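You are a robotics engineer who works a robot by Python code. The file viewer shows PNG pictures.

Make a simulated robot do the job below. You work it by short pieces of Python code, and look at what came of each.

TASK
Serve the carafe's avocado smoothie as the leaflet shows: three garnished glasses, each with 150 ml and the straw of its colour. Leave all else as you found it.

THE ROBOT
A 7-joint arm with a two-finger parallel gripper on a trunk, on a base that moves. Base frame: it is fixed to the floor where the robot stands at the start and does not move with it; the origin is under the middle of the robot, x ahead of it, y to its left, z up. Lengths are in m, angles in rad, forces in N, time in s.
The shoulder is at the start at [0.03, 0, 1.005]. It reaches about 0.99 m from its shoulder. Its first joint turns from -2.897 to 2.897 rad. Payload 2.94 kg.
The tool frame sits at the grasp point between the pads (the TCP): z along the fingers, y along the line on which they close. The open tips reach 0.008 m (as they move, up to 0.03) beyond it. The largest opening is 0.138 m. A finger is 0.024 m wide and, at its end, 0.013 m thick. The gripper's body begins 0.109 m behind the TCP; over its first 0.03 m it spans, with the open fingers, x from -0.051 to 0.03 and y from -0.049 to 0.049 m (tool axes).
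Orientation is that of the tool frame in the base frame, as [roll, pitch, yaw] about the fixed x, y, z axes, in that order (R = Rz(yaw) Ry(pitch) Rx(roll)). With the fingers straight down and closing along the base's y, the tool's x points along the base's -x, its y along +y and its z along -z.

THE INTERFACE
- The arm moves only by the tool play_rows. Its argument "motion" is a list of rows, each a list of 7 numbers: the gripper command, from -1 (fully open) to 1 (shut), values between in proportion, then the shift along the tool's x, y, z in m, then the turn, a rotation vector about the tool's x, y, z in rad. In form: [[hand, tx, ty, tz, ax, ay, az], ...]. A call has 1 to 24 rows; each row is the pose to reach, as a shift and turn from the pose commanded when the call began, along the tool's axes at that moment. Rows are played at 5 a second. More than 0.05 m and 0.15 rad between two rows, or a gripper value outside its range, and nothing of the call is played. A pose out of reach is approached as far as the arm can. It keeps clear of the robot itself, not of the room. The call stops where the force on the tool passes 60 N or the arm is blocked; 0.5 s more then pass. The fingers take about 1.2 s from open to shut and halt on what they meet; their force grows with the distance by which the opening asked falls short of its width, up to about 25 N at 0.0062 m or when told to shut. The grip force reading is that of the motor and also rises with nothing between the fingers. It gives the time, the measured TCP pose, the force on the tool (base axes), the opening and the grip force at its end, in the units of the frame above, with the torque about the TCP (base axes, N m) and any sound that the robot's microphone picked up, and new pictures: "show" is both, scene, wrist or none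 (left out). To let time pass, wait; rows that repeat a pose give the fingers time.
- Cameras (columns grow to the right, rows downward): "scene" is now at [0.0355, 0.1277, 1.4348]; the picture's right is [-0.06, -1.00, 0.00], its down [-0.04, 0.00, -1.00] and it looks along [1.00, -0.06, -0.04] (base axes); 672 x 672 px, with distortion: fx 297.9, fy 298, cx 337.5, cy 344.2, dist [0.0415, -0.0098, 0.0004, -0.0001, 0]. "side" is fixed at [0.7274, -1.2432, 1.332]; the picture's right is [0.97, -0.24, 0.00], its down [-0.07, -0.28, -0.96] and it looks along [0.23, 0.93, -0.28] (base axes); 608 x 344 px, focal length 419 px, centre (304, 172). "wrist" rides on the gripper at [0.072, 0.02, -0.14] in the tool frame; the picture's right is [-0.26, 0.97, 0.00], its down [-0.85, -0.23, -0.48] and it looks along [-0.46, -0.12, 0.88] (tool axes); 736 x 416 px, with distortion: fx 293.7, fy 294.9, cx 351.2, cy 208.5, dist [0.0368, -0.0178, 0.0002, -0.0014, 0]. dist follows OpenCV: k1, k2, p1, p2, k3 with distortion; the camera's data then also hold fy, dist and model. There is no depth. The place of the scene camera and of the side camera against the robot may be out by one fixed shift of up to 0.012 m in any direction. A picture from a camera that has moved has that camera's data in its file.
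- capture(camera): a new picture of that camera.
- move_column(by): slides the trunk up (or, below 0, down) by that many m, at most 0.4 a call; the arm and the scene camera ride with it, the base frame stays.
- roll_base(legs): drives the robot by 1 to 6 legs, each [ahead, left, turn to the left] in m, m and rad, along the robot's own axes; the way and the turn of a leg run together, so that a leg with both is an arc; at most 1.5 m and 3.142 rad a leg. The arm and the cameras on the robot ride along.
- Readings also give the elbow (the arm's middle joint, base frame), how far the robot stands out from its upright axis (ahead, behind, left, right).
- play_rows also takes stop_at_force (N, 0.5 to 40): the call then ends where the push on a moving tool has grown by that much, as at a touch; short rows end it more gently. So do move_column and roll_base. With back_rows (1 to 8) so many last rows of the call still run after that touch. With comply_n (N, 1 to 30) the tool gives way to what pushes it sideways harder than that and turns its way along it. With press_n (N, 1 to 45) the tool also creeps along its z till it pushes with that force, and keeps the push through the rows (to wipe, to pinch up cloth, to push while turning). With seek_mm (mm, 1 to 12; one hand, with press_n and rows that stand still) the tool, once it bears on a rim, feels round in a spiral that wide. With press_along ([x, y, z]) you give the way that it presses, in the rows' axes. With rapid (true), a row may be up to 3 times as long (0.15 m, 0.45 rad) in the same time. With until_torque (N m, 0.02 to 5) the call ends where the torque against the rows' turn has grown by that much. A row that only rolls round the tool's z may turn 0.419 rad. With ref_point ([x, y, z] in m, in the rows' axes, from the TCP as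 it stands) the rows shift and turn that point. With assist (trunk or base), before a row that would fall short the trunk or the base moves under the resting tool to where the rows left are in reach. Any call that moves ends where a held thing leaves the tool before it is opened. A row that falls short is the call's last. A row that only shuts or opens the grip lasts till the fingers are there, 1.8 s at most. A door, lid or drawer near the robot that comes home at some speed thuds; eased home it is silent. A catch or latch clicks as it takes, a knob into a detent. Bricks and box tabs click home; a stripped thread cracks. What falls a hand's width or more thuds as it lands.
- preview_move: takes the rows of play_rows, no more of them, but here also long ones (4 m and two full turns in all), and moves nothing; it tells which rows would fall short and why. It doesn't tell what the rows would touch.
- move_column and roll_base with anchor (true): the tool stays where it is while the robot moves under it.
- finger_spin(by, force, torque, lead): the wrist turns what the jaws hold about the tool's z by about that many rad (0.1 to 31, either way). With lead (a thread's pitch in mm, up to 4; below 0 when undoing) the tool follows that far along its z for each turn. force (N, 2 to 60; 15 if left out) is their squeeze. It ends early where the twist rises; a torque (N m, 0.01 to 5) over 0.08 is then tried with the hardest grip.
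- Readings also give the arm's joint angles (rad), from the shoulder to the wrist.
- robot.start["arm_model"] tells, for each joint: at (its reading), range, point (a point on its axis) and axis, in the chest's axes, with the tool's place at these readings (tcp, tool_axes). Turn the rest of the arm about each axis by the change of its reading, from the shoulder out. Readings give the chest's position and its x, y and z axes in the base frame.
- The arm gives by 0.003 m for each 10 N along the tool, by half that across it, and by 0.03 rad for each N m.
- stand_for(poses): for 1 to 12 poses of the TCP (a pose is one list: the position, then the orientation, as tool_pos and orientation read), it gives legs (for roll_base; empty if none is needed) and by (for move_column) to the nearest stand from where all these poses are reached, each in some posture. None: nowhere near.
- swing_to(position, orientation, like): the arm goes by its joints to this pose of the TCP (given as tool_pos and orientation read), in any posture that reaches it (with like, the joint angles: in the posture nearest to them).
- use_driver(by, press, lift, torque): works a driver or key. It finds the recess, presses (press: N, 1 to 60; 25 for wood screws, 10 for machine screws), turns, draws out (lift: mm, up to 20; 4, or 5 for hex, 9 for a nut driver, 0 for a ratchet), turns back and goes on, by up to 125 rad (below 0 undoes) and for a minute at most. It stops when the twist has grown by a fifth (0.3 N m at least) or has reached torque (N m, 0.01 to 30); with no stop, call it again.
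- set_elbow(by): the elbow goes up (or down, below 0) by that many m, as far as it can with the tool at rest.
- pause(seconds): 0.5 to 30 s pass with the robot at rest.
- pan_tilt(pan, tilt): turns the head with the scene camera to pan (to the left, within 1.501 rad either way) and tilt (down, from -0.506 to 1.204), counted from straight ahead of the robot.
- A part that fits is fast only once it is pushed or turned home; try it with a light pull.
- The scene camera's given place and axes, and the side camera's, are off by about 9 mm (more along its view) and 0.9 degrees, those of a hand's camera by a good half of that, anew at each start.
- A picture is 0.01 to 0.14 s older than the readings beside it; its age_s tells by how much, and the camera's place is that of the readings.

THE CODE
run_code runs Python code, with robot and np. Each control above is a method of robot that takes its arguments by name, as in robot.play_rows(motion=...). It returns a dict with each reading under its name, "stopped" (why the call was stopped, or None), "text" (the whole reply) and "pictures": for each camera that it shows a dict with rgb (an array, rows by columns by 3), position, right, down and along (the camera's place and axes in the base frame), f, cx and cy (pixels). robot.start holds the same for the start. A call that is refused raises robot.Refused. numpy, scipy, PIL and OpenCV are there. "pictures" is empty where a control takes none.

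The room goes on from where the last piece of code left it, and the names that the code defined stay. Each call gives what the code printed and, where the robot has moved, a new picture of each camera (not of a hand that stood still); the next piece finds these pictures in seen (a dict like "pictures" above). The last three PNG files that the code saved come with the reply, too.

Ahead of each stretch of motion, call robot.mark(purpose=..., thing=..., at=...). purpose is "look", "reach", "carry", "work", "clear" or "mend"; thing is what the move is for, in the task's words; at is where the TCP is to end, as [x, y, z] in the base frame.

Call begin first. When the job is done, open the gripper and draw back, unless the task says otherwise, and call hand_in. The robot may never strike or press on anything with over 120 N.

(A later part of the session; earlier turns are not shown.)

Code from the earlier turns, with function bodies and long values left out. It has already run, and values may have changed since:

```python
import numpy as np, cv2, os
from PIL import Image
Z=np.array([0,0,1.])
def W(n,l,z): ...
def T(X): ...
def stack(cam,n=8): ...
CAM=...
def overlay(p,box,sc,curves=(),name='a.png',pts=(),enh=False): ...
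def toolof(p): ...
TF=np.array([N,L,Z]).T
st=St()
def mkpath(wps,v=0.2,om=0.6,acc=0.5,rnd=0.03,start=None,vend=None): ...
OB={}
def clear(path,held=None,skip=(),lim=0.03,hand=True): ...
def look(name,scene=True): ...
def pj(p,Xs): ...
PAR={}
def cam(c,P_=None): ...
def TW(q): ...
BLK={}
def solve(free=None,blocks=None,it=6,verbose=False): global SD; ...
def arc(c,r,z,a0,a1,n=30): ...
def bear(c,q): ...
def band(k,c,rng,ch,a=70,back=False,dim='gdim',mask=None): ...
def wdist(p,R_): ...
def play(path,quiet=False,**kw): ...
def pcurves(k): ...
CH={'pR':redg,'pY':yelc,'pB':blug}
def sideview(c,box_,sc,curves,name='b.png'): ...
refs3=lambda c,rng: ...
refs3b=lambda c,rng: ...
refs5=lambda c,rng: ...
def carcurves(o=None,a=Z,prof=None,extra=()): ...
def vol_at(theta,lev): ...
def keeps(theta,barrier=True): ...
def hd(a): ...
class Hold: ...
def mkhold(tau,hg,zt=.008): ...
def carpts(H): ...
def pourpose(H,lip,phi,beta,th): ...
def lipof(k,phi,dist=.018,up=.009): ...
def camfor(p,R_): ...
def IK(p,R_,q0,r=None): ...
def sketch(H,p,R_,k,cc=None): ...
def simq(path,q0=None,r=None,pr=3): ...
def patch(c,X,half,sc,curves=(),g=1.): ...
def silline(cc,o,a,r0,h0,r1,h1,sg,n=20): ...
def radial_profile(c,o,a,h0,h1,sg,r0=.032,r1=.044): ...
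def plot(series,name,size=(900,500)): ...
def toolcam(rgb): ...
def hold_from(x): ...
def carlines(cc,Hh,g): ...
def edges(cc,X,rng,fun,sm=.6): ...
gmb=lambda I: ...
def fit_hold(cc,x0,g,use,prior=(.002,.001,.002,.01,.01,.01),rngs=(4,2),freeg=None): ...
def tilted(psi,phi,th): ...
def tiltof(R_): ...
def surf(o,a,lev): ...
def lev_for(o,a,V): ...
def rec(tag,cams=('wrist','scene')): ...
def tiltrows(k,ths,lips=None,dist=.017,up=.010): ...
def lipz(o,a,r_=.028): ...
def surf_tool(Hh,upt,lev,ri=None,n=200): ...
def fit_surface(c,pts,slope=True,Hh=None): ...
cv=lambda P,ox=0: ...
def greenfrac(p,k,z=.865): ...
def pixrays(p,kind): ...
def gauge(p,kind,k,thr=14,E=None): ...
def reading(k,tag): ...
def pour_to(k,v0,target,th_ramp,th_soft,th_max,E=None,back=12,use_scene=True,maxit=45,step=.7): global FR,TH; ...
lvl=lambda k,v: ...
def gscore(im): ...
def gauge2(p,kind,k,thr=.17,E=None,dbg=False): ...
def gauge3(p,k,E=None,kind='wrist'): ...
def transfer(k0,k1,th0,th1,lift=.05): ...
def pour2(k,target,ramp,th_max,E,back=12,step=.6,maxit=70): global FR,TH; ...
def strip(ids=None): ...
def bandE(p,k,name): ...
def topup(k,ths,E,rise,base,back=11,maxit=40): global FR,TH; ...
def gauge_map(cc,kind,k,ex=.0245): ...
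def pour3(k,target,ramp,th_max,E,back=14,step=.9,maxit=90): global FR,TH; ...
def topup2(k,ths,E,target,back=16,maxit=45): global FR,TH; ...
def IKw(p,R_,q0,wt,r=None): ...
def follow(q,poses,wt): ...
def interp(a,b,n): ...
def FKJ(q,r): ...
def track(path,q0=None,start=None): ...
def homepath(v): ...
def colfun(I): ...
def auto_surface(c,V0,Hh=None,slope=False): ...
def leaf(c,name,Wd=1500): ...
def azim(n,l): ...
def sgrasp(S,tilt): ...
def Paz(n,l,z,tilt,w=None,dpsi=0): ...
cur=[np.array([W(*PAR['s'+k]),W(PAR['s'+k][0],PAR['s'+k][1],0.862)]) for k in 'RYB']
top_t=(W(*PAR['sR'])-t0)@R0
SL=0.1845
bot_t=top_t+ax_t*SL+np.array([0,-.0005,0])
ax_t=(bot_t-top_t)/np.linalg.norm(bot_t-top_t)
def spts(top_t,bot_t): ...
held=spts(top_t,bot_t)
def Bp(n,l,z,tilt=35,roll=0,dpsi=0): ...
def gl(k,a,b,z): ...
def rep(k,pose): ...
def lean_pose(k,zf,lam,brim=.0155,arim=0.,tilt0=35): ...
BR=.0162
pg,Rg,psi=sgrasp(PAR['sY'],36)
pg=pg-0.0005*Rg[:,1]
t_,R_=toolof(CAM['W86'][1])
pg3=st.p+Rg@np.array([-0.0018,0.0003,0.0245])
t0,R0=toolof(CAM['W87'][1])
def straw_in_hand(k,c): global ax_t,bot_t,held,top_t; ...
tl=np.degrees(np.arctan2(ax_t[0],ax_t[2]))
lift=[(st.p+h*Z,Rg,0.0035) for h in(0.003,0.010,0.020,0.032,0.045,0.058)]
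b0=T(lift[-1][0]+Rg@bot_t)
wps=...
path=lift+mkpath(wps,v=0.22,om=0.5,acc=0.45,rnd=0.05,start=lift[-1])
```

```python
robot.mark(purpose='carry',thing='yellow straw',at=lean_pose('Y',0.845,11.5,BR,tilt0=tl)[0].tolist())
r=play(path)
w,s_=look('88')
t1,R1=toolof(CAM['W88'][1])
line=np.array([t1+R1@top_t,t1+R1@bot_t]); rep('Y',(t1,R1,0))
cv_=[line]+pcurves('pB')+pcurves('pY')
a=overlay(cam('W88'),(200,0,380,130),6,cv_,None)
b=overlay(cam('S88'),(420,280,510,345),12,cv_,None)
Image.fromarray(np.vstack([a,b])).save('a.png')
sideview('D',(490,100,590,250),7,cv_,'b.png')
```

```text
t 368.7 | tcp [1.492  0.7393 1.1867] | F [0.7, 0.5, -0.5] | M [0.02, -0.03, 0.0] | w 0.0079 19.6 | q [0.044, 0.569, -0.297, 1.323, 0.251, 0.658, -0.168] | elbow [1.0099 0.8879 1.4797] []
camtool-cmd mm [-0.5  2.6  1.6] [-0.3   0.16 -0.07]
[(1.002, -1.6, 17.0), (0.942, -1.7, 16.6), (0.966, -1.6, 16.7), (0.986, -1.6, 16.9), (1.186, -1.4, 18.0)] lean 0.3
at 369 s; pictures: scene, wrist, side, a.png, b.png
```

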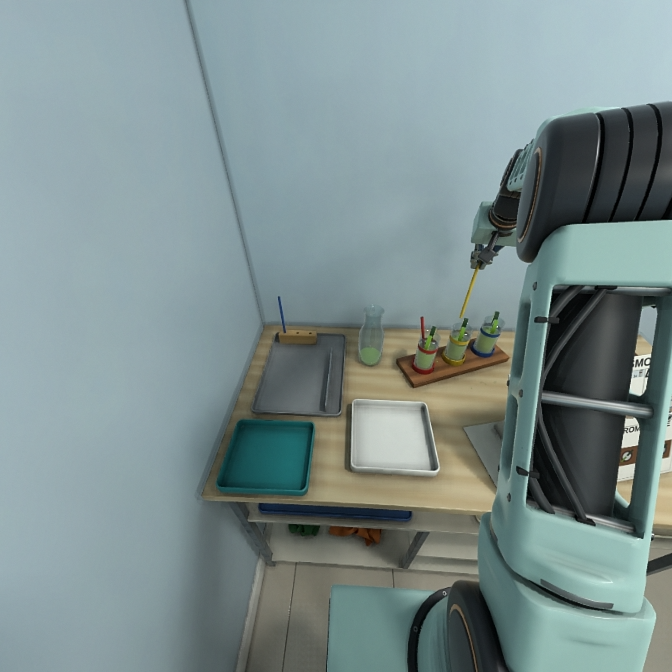

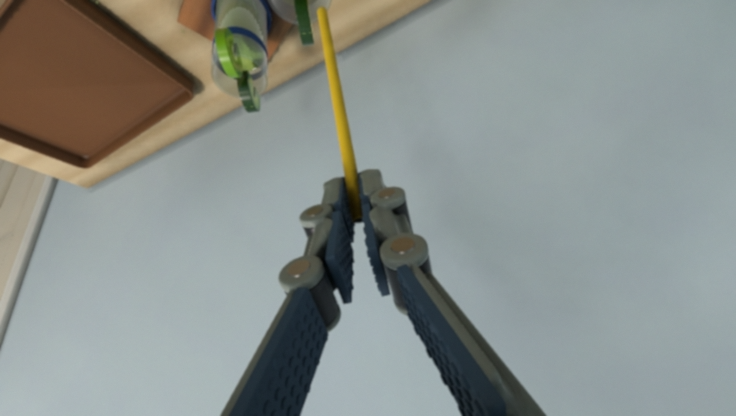

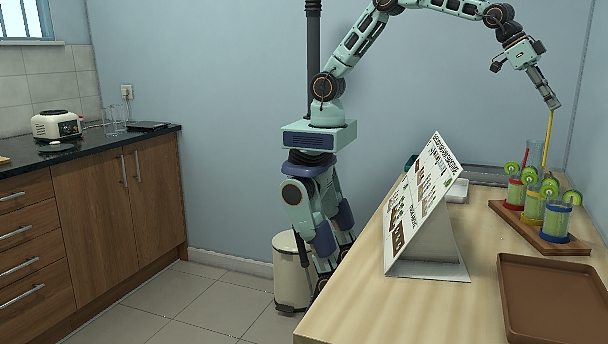

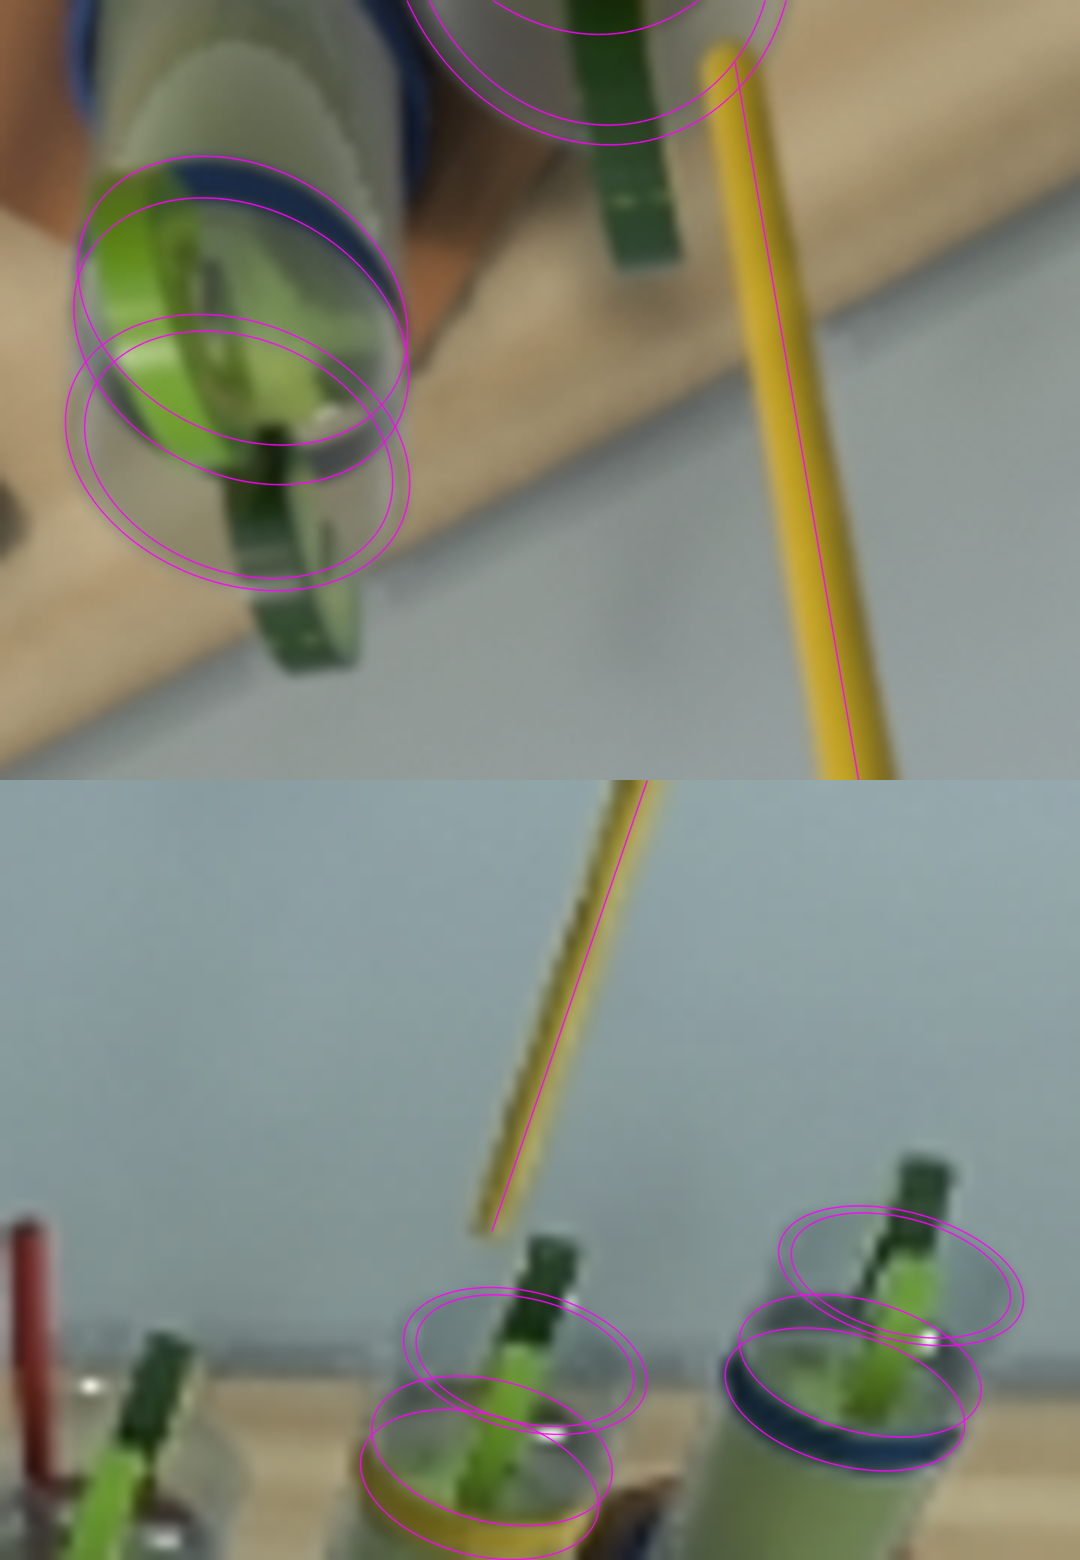

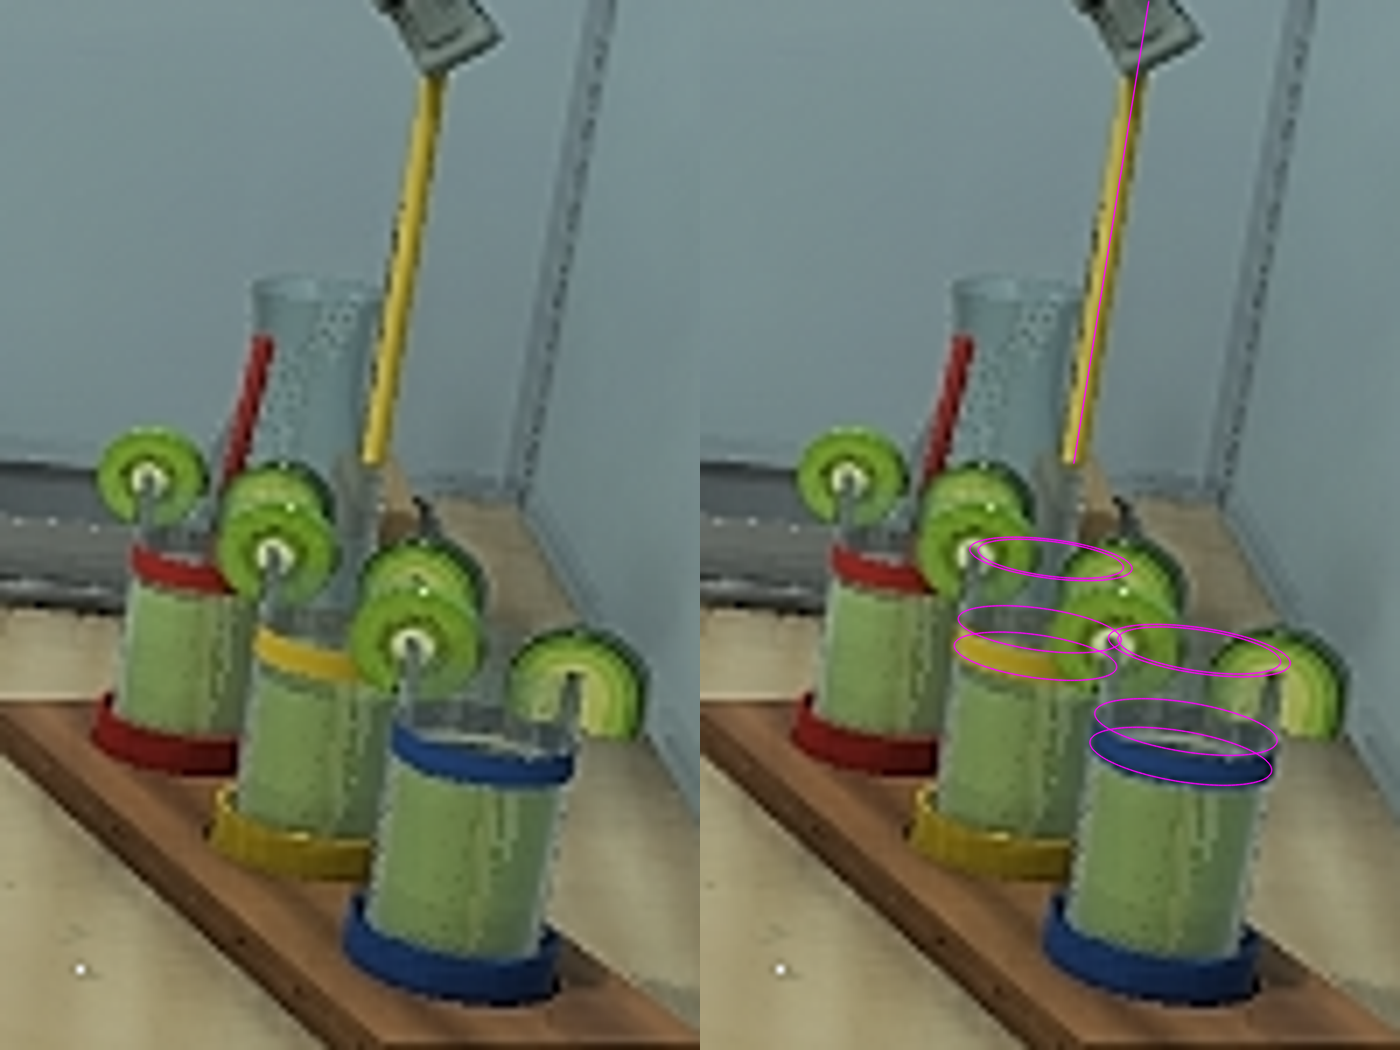

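```python
wps=[lean_pose('Y',z,lam,BR,tilt0=tl) for z,lam in[(0.96,0),(0.92,4),(0.88,8.5),(0.852,11.2)]]
path=mkpath(wps,v=0.09,om=0.4,acc=0.2,rnd=0.02)
clear(path,held,lim=0.03,skip=('gYp','cYp','board')); print(track(path).round(2)[::3])
robot.mark(purpose='carry',thing='yellow straw',at=lean_pose('Y',0.844,11.7,BR,tilt0=tl)[0].tolist())
r=play(path)
if not r['stopped']:
    r=play([lean_pose('Y',z,11+(0.856-z)*60,BR+(0.856-z)*.1,tilt0=tl) for z in (0.850,0.848,0.8465,0.845,0.8435,0.842,0.8405,0.839)],stop_at_force=1.5)
w,s_=look('89',scene=False)
t1,R1=toolof(CAM['W89'][1])
line=np.array([t1+R1@top_t,t1+R1@bot_t]); rep('Y',(t1,R1,0)); print(T(line[1]))
overlay(cam('W89'),(220,0,480,250),5,[line]+list(pcurves('pY')),'a.png')
```

```text
clear: {'kY': (np.float64(3.7), 8.3, [0.053, 0.0, 0.085]), 'aY': (np.float64(3.8), 9.0, [0.05, 0.0, 0.081])} rows 10
[[ 0.06  0.58 -0.28  1.33  0.27  0.64 -0.19]
 [ 0.08  0.62 -0.25  1.4   0.27  0.53 -0.25]
 [ 0.1   0.69 -0.2   1.42  0.24  0.46 -0.38]
 [ 0.13  0.76 -0.15  1.42  0.21  0.42 -0.48]]
t 371.2 | tcp [1.4982 0.7493 1.0359] | F [0.6, 0.1, 0.9] | M [0.02, 0.0, 0.01] | w 0.0079 20.7 | q [0.122, 0.756, -0.152, 1.41, 0.19, 0.429, -0.463] | elbow [1.0606 0.8678 1.4312] []
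!! stopped in row 8: the force on the tool changed by as much as was asked; the commanded pose now lies on the row's line, as far along as the tool got
t 373.3 | tcp [1.4984 0.7482 1.0255] | F [-0.2, -0.1, 1.5] | M [0.03, 0.05, 0.01] | w 0.0079 20.6 | q [0.133, 0.768, -0.138, 1.415, 0.183, 0.41, -0.487] | elbow [1.0629 0.8658 1.4272] []
camtool-cmd mm [0. 0. 0.] [-0.22 -0.05  0.01]
[(0.844, 0.5, -10.1), (0.942, 0.2, 11.0), (0.966, 0.2, 16.2), (0.986, 0.1, 20.5), (1.025, 0.1, 28.9)] lean 12.2
[1.4887 0.7091 0.8443]
at 373 s; pictures: scene, wrist, side, a.png
```

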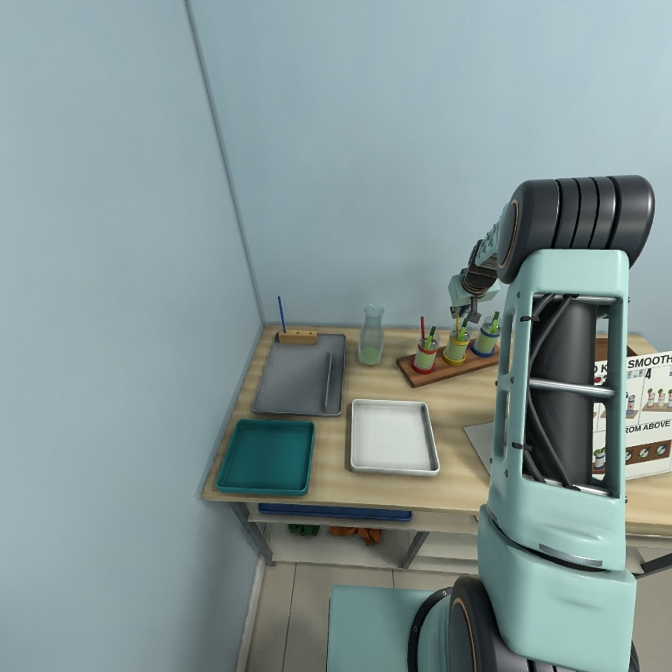

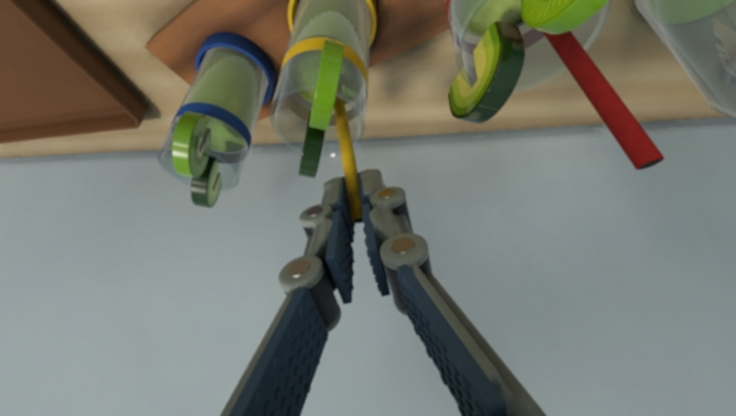

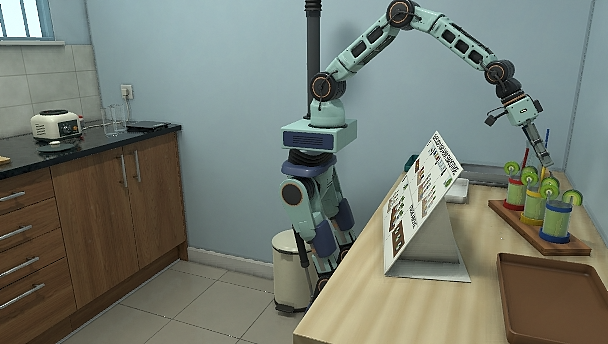

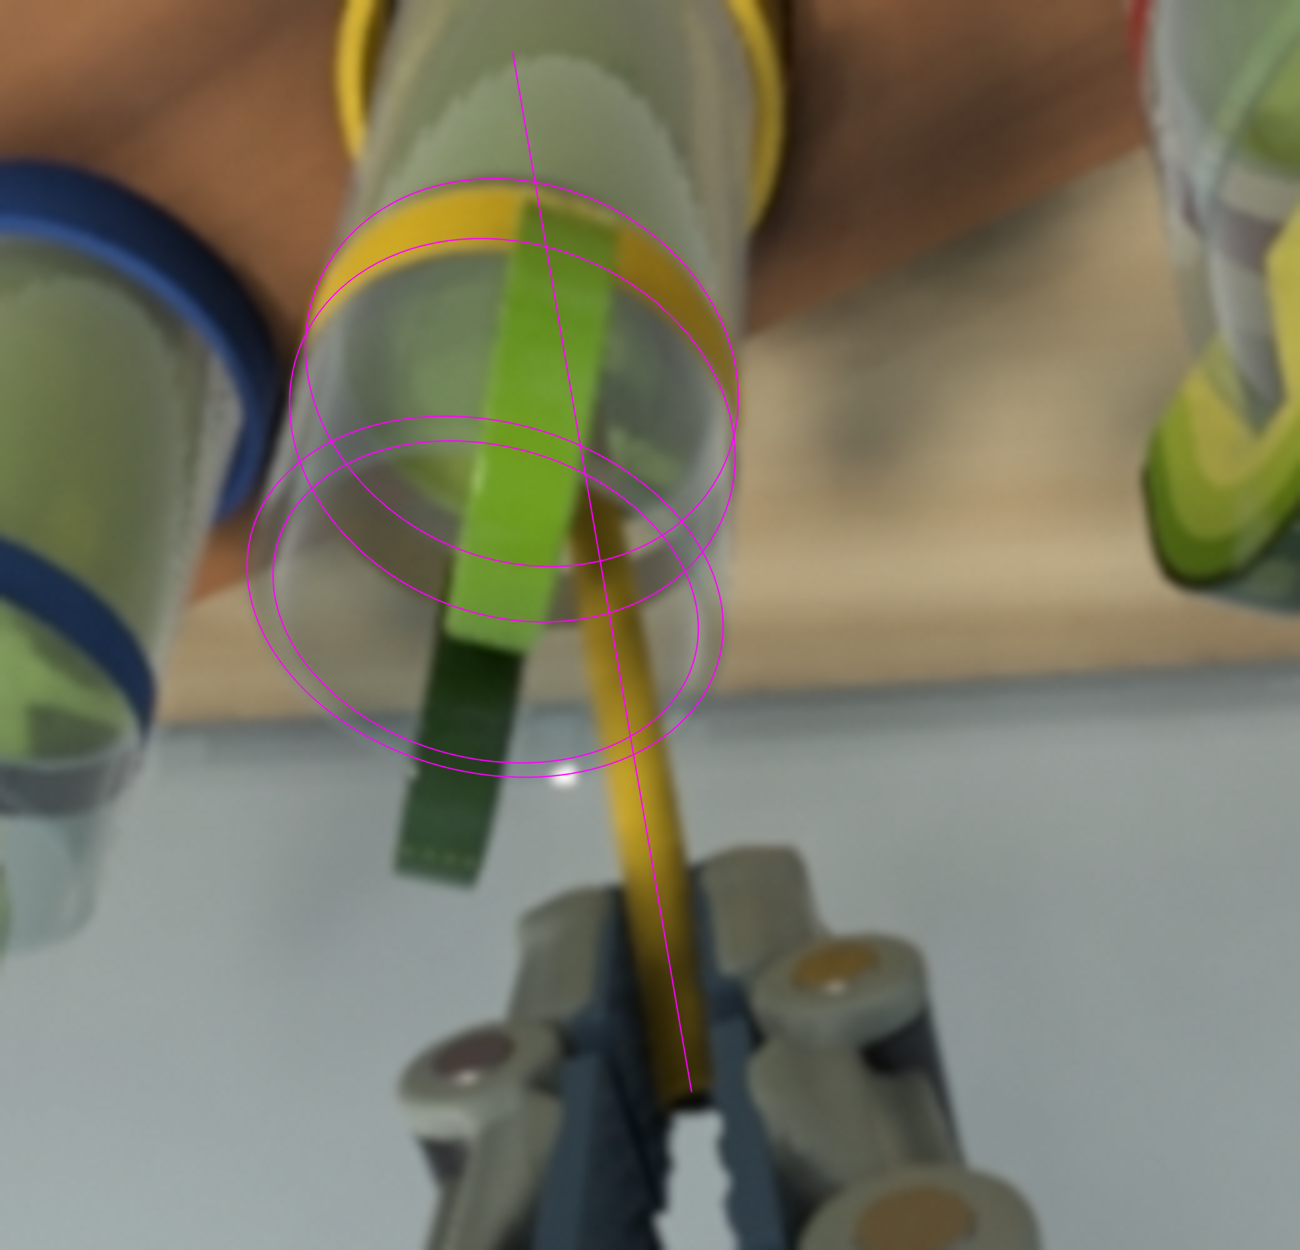

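```python
robot.mark(purpose='clear',thing='yellow straw',at=(st.p-0.05*st.R[:,2]).tolist())
r=play([(st.p,st.R,0.016),(st.p,st.R,0.03),(st.p-0.002*st.R[:,2],st.R,0.04)])
w,s_=look('90',scene=False)
overlay(cam('W90'),(220,0,480,250),5,list(pcurves('pY')),'a.png')
x=gl('Y',0,.030,0); OB['sYp']=('c',x[0],x[1],.012,0.96,1.028)
pg,Rg,psi=sgrasp(PAR['sB'],40); pg=pg-0.0005*Rg[:,1]
comp=TF@np.array([0.0025,-0.0005,0.0012])
pre=pg-0.025*Rg[:,2]+comp
back=st.p-0.055*st.R[:,2]+0.012*Z
wps=[(back,st.R,0.04),Paz(1.46,0.86,1.105,36,0.04),Paz(1.46,1.05,1.10,38,0.033),(pg-0.07*Rg[:,2]+comp,Rg,0.024),(pre,Rg,0.022)]
path=mkpath(wps,v=0.22,om=0.6,acc=0.35,rnd=0.04)
clear(path,lim=0.05); print(track(path).round(2)[::3]); print(max(wdist(p,R_) for p,R_,_ in path),wdist(pg+comp+.055*Z,Rg))
```

```text
t 374.8 | tcp [1.4967 0.7467 1.0268] | F [0.3, 0.4, -0.4] | M [0.0, 0.01, -0.02] | w 0.0398 0.0 | q [0.133, 0.763, -0.14, 1.424, 0.183, 0.408, -0.487] | elbow [1.0636 0.8663 1.4309] []
camtool-cmd mm [-1.3 -0.1 -1. ] [-0.25 -0.13 -0.05]
clear: {'sYp': (np.float64(5.0), 0.0, [0.0, 0.024, 0.026]), 'sB': (np.float64(7.0), 16.0, [-0.008, 0.015, 0.025]), 'kY': (np.float64(29.0), 0.0, [0.008, -0.024, 0.026]), 'aY': (np.float64(29.8), 0.0, [0.008, -0.024, 0.026]), 'aR': (np.float64(31.5), 0.0, [0.008, 0.029, 0.026]), 'sRp': (np.float64(35.6), 3.0, [0.008, 0.029, 0.026]), 'gYp': (np.float64(41.6), 0.0, [0.008, 0.024, 0.026])} rows 17
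[[ 0.14  0.74 -0.14  1.44  0.18  0.42 -0.49]
 [ 0.03  0.55 -0.17  1.6   0.22  0.42 -0.35]
 [-0.17  0.5  -0.17  1.69  0.24  0.32 -0.19]
 [-0.32  0.55 -0.13  1.63  0.2   0.3  -0.16]
 [-0.45  0.75 -0.12  1.34  0.18  0.37 -0.12]
 [-0.5   1.02 -0.11  0.96  0.17  0.47 -0.1 ]]
0.671 0.691
at 375 s; pictures: scene, wrist, side, a.png
```

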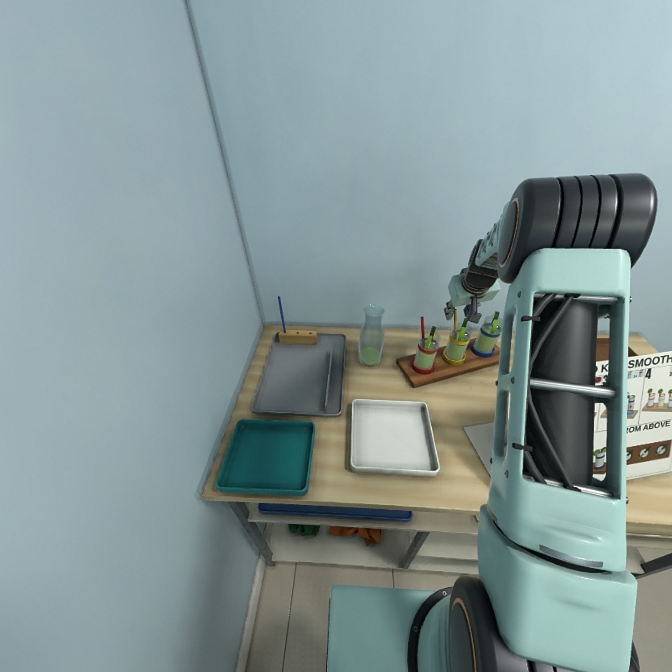

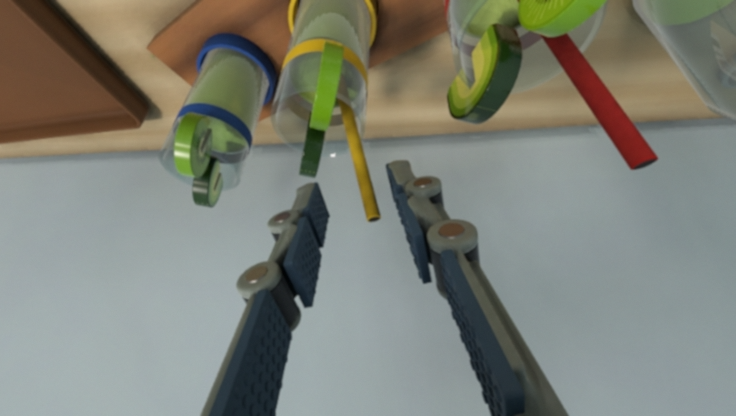

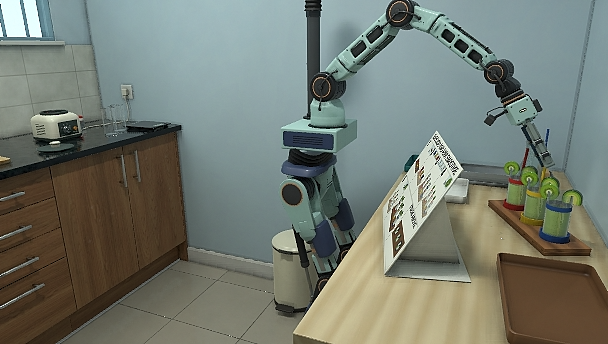

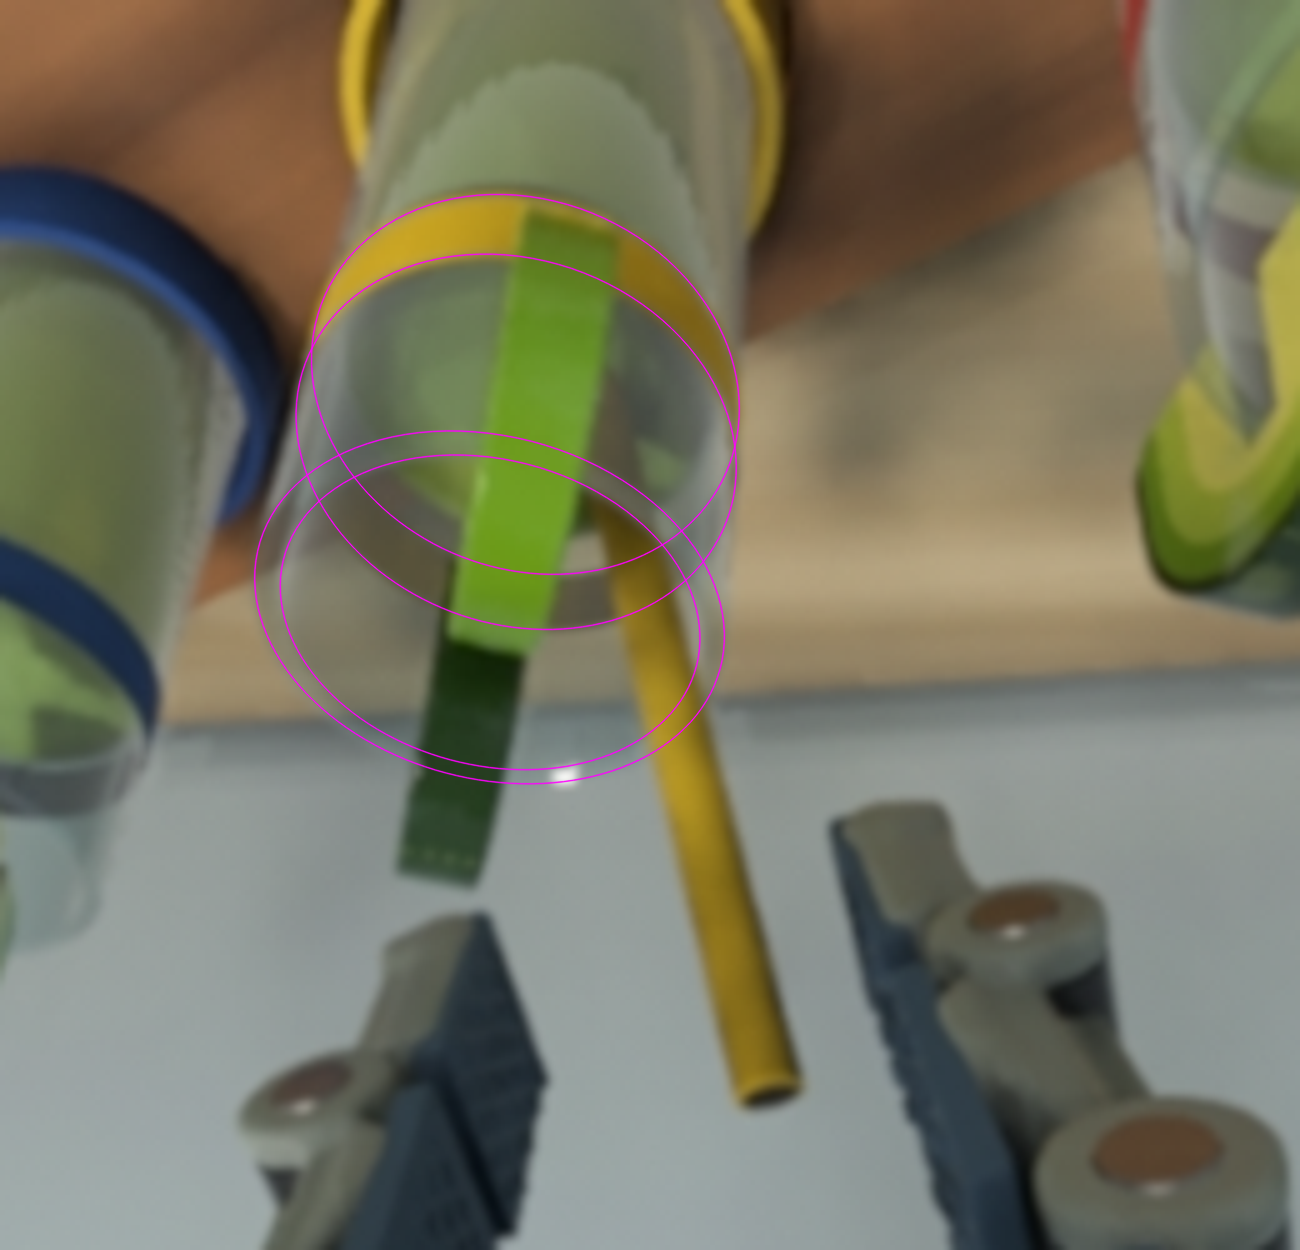

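```python
c=cam('W90')
box=(150,20,290,215)
ims=[overlay(c,box,4.5,[],None,enh=True)]
for ml in(150,165):
    ims.append(overlay(c,box,4.5,[arc(PAR['pB'],.0256,0.844+ml/2.059/1000,0,360,120)]+pcurves('pB')[2:],None,enh=True))
Image.fromarray(np.hstack(ims)).save('a.png')
p_=dict(cam('D')); p_['rgb']=stack('side',6)['rgb']
box=(538,190,580,230)
ims=[overlay(p_,box,15,[],None)]
for ml in(150,165):
    ims.append(overlay(p_,box,15,[arc(PAR['pB'],.0256,0.844+ml/2.059/1000,0,360,120)]+pcurves('pB')[2:],None))
Image.fromarray(np.hstack(ims)).save('b.png')
```

```text
at 375 s; pictures: a.png, b.png
```

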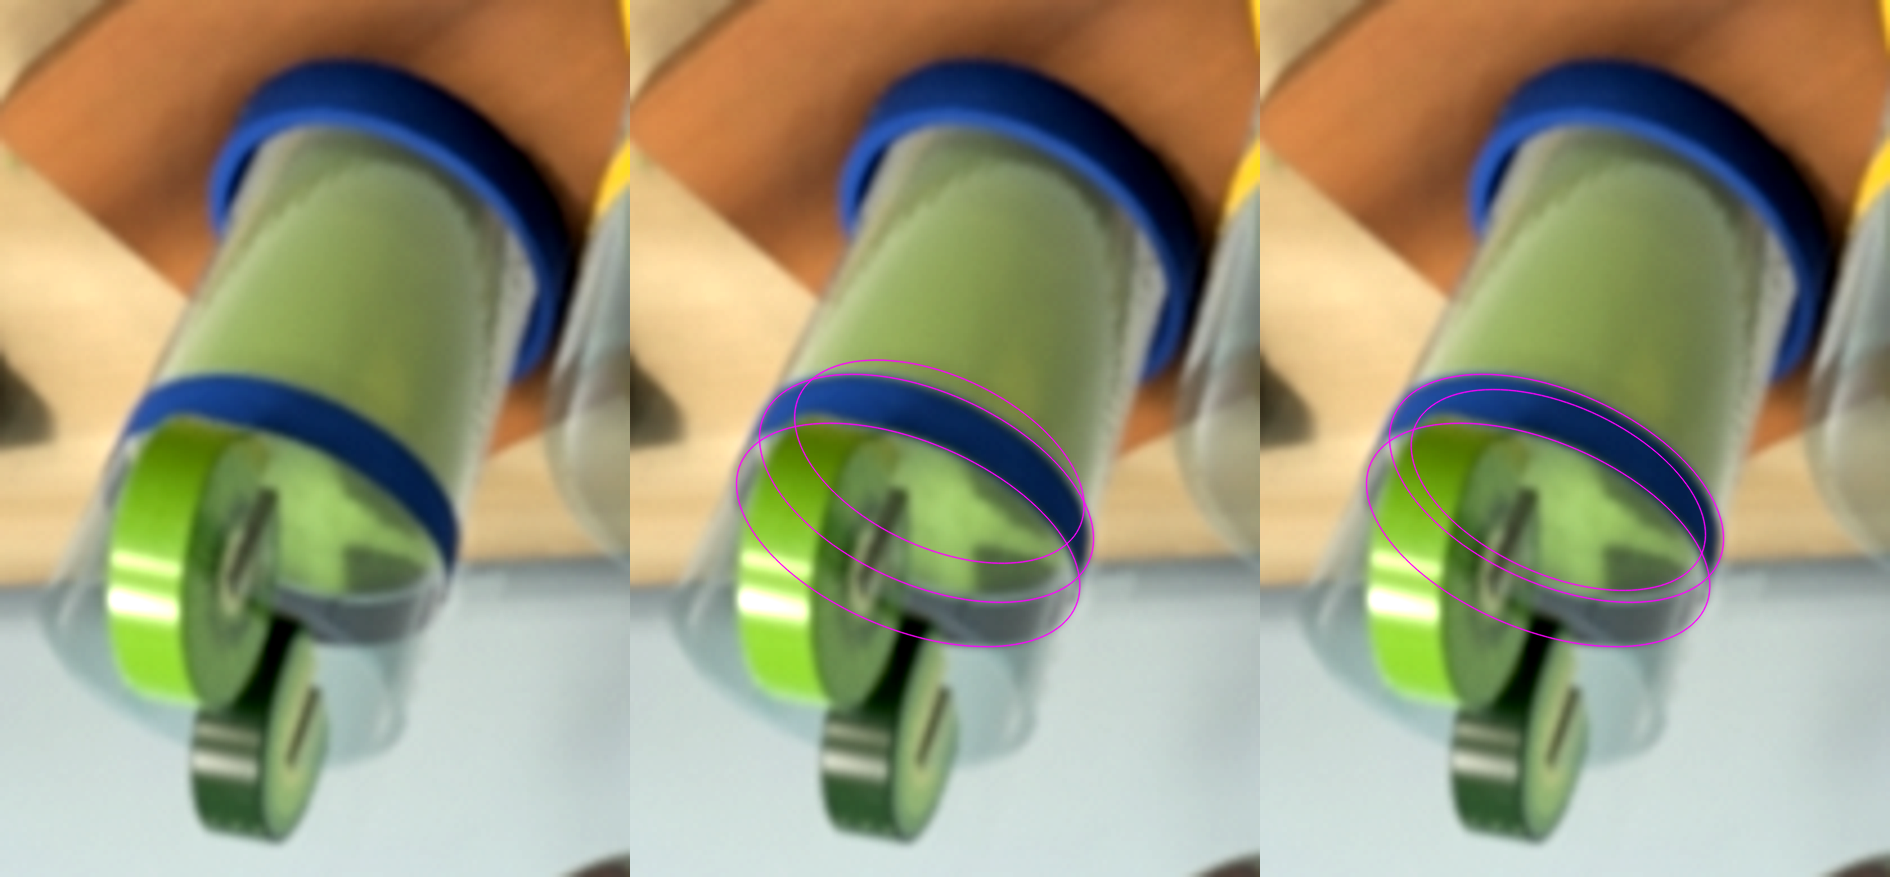

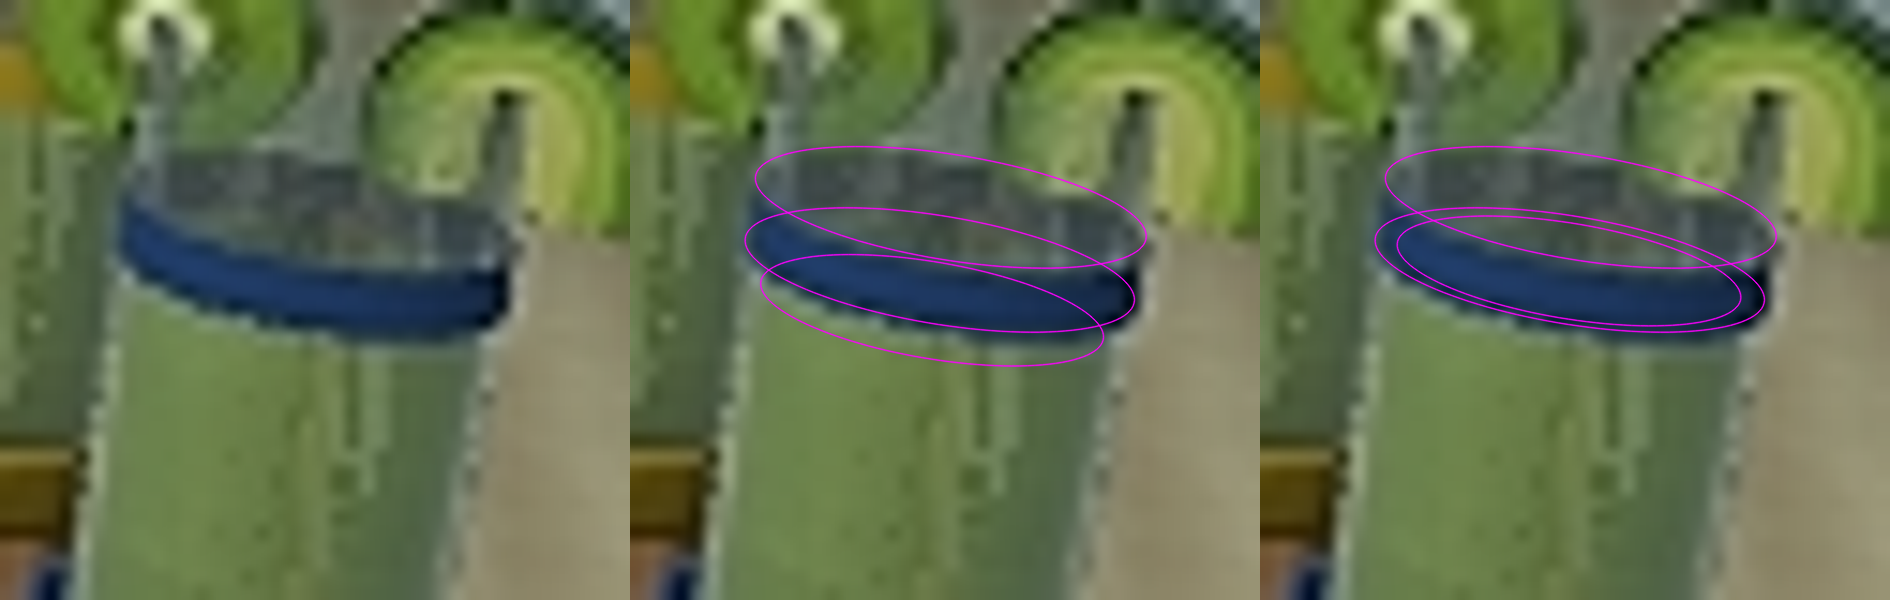

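```python
def fitE(k,c):
    old=dict(BLK)
    for key in list(BLK):
        if BLK[key]['cam']==c: BLK.pop(key)
    for rng in(3,1.5):
        band(k,c,rng,CH[k],a=72,dim='pdim'); solve(['E_'+c])
    return (PAR['E_'+c]*1000).round(1)
def unwrap(k,c,far=True,r=.0256,span=80,z0=.905,z1=.945,Wd=640,H=400):
    cc=cam(c); b=bear(c,PAR[k])+(180 if far else 0)
    th=np.radians(np.linspace(b-span,b+span,Wd)); zs=np.linspace(z1,z0,H)
    TH,ZZ=np.meshgrid(th,zs)
    X=TW(np.c_[PAR[k][0]+r*np.cos(TH).ravel(),PAR[k][1]+r*np.sin(TH).ravel(),ZZ.ravel()])
    uv=pj(cc,X).astype(np.float32).reshape(H,Wd,2); im=cv2.remap(cc['rgb'],uv[...,0],uv[...,1],cv2.INTER_CUBIC)
    lo,hi=np.percentile(im,[.5,99.5]); im=np.ascontiguousarray(np.clip((im.astype(float)-lo)/(hi-lo)*255,0,255).astype(np.uint8))
    for ml in(140,150,160,170):
        y=int(round((z1-(0.844+ml/2059.))/(z1-z0)*(H-1)))
        for x in range(0,Wd,40): cv2.line(im,(x,y),(x+8,y),(255,0,255),1)
        cv2.putText(im,str(ml),(2,y-3),0,.45,(255,255,255),1)
    # where the band's edges should show
    o=T(cc['position'])
    for z in PAR['pdim'][1:3]:
        P_=np.c_[PAR[k][0]+PAR['pdim'][0]*np.cos(th),PAR[k][1]+PAR['pdim'][0]*np.sin(th),np.full(Wd,z)]
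        d=P_-o; e=o[:2]-PAR[k]; A=(d[:,:2]**2).sum(1); B=d[:,:2]@e; C=e@e-r*r; D=B*B-A*C; ok=D>0
        s_=(-B+(1 if far else -1)*np.sqrt(np.maximum(D,0)))/A; Q=o+s_[:,None]*d
        an=np.arctan2(Q[:,1]-PAR[k][1],Q[:,0]-PAR[k][0]); an=(an-np.radians(b)+np.pi)%(2*np.pi)-np.pi
        for j in range(0,Wd,12):
            if ok[j]: cv2.circle(im,(int((np.degrees(an[j])+span)/(2*span)*(Wd-1)),int((z1-Q[j,2])/(z1-z0)*(H-1))),1,(255,255,0),-1)
    el=np.degrees(np.arctan2(o[2]-.92,np.linalg.norm(o[:2]-PAR[k])))
    cv2.putText(im,f'{k} {c} el {el:.0f} b {b%360:.0f}',(200,16),0,.55,(255,0,0),2)
    return im
ims=[]
for c in ['W88','W89','W90','W83','W84','W85']:
    print(c,fitE('pB',c)); ims.append(unwrap('pB',c))
Image.fromarray(np.vstack([np.hstack(ims[:3]),np.hstack(ims[3:])])).save('a.png')
ims=[]
for k,c in [('pY','W82'),('pY','W83'),('pY','W84'),('pY','W85'),('pY','W90'),('pR','W85')]:
    print(c,fitE(k,c)); ims.append(unwrap(k,c))
Image.fromarray(np.vstack([np.hstack(ims[:3]),np.hstack(ims[3:])])).save('b.png')
```

```text
W88 [-0.  -0.4 -0.2  0.6 -0.2  0.1]
W89 [ 0.3 -0.5 -0.3  0.5  0.2  0.3]
W90 [0.5 0.1 0.1 0.  0.5 0.1]
W83 [ 0.1 -0.1 -0.3  0.2  0.   0.3]
W84 [ 0.  -0.2 -0.5  0.3 -0.2  0.4]
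W85 [ 0.1  0.8 -0.3 -0.6  0.1 -0.3]
W82 [-0.5  0.7  0.2 -0.8 -0.4 -0.5]
W83 [-0.4  0.1 -0.6  0.2 -0.5  0.1]
W84 [-0.3 -0.  -0.8  0.4 -0.4  0.2]
W85 [-0.2  0.9 -0.5 -0.5 -0.2 -0.1]
W90 [-0.1  0.1 -0.4  0.1 -0.   0.1]
W85 [-0.2  0.5 -0.3 -0.1 -0.1 -0. ]
at 375 s; pictures: a.png, b.png
```

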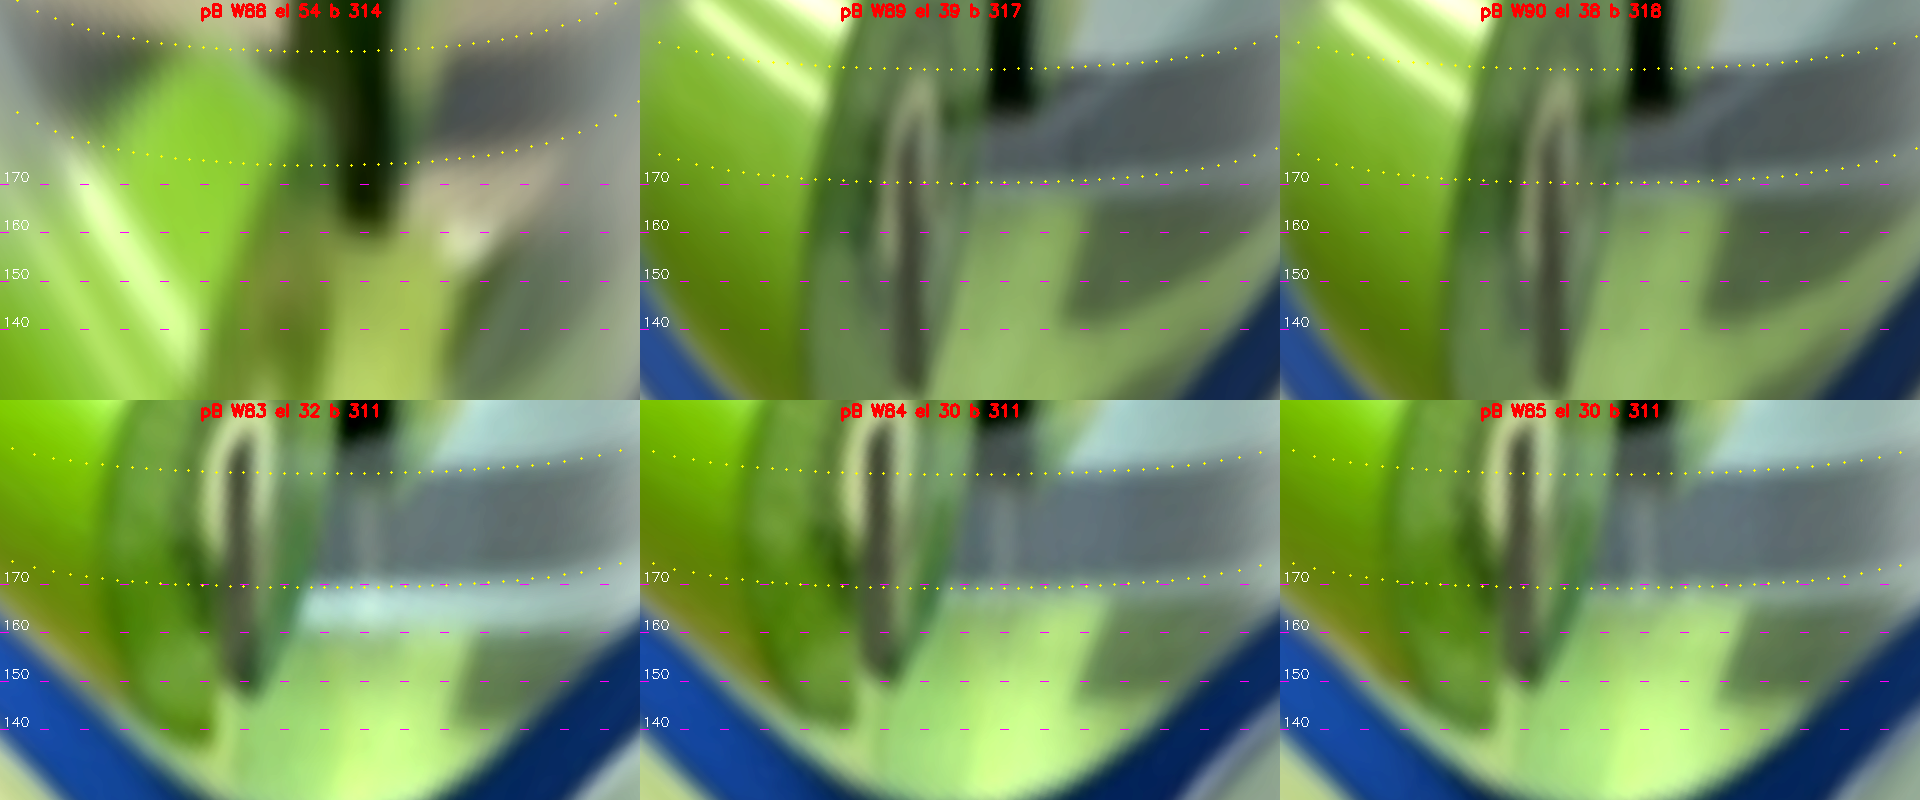

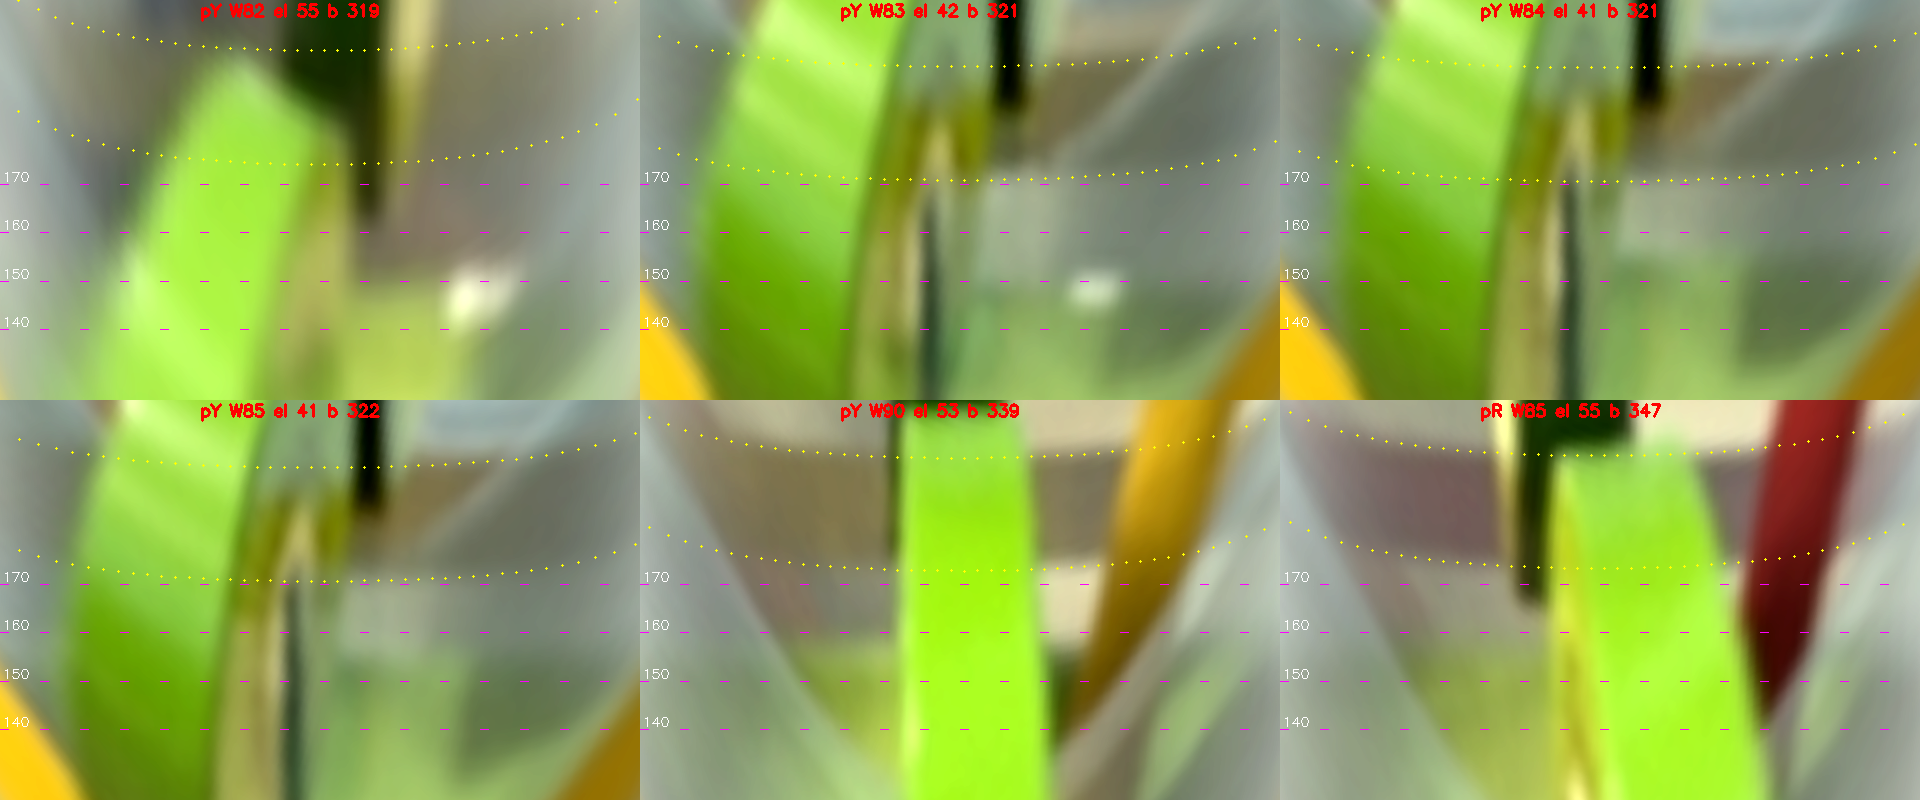

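```python
robot.mark(purpose='reach',thing='blue straw',at=pg.tolist())
r=play(path)
w,s_=look('91',scene=False)
t_,R_=toolof(CAM['W91'][1])
print('straw top in tool',((W(*PAR['sB'])-t_)@R_*1000).round(1))
overlay(cam('W91'),(220,0,520,300),4,cur[2:],'a.png')
p_=dict(cam('D')); p_['rgb']=stack('side',4)['rgb']
overlay(p_,(500,150,590,250),10,[],'b.png')
```

```text
t 379.6 | tcp [1.5476 1.2779 1.0288] | F [0.3, 0.2, -0.2] | M [0.02, 0.01, -0.02] | w 0.022 0.0 | q [-0.49, 1.07, -0.094, 0.883, 0.126, 0.497, -0.066] | elbow [1.0845 1.0646 1.3354] []
camtool-cmd mm [ 0.1  1.6 -3.9] [-0.47  0.05  0.11]
straw top in tool [-6.7  0.7 26.7]
at 380 s; pictures: scene, wrist, side, a.png, b.png
```

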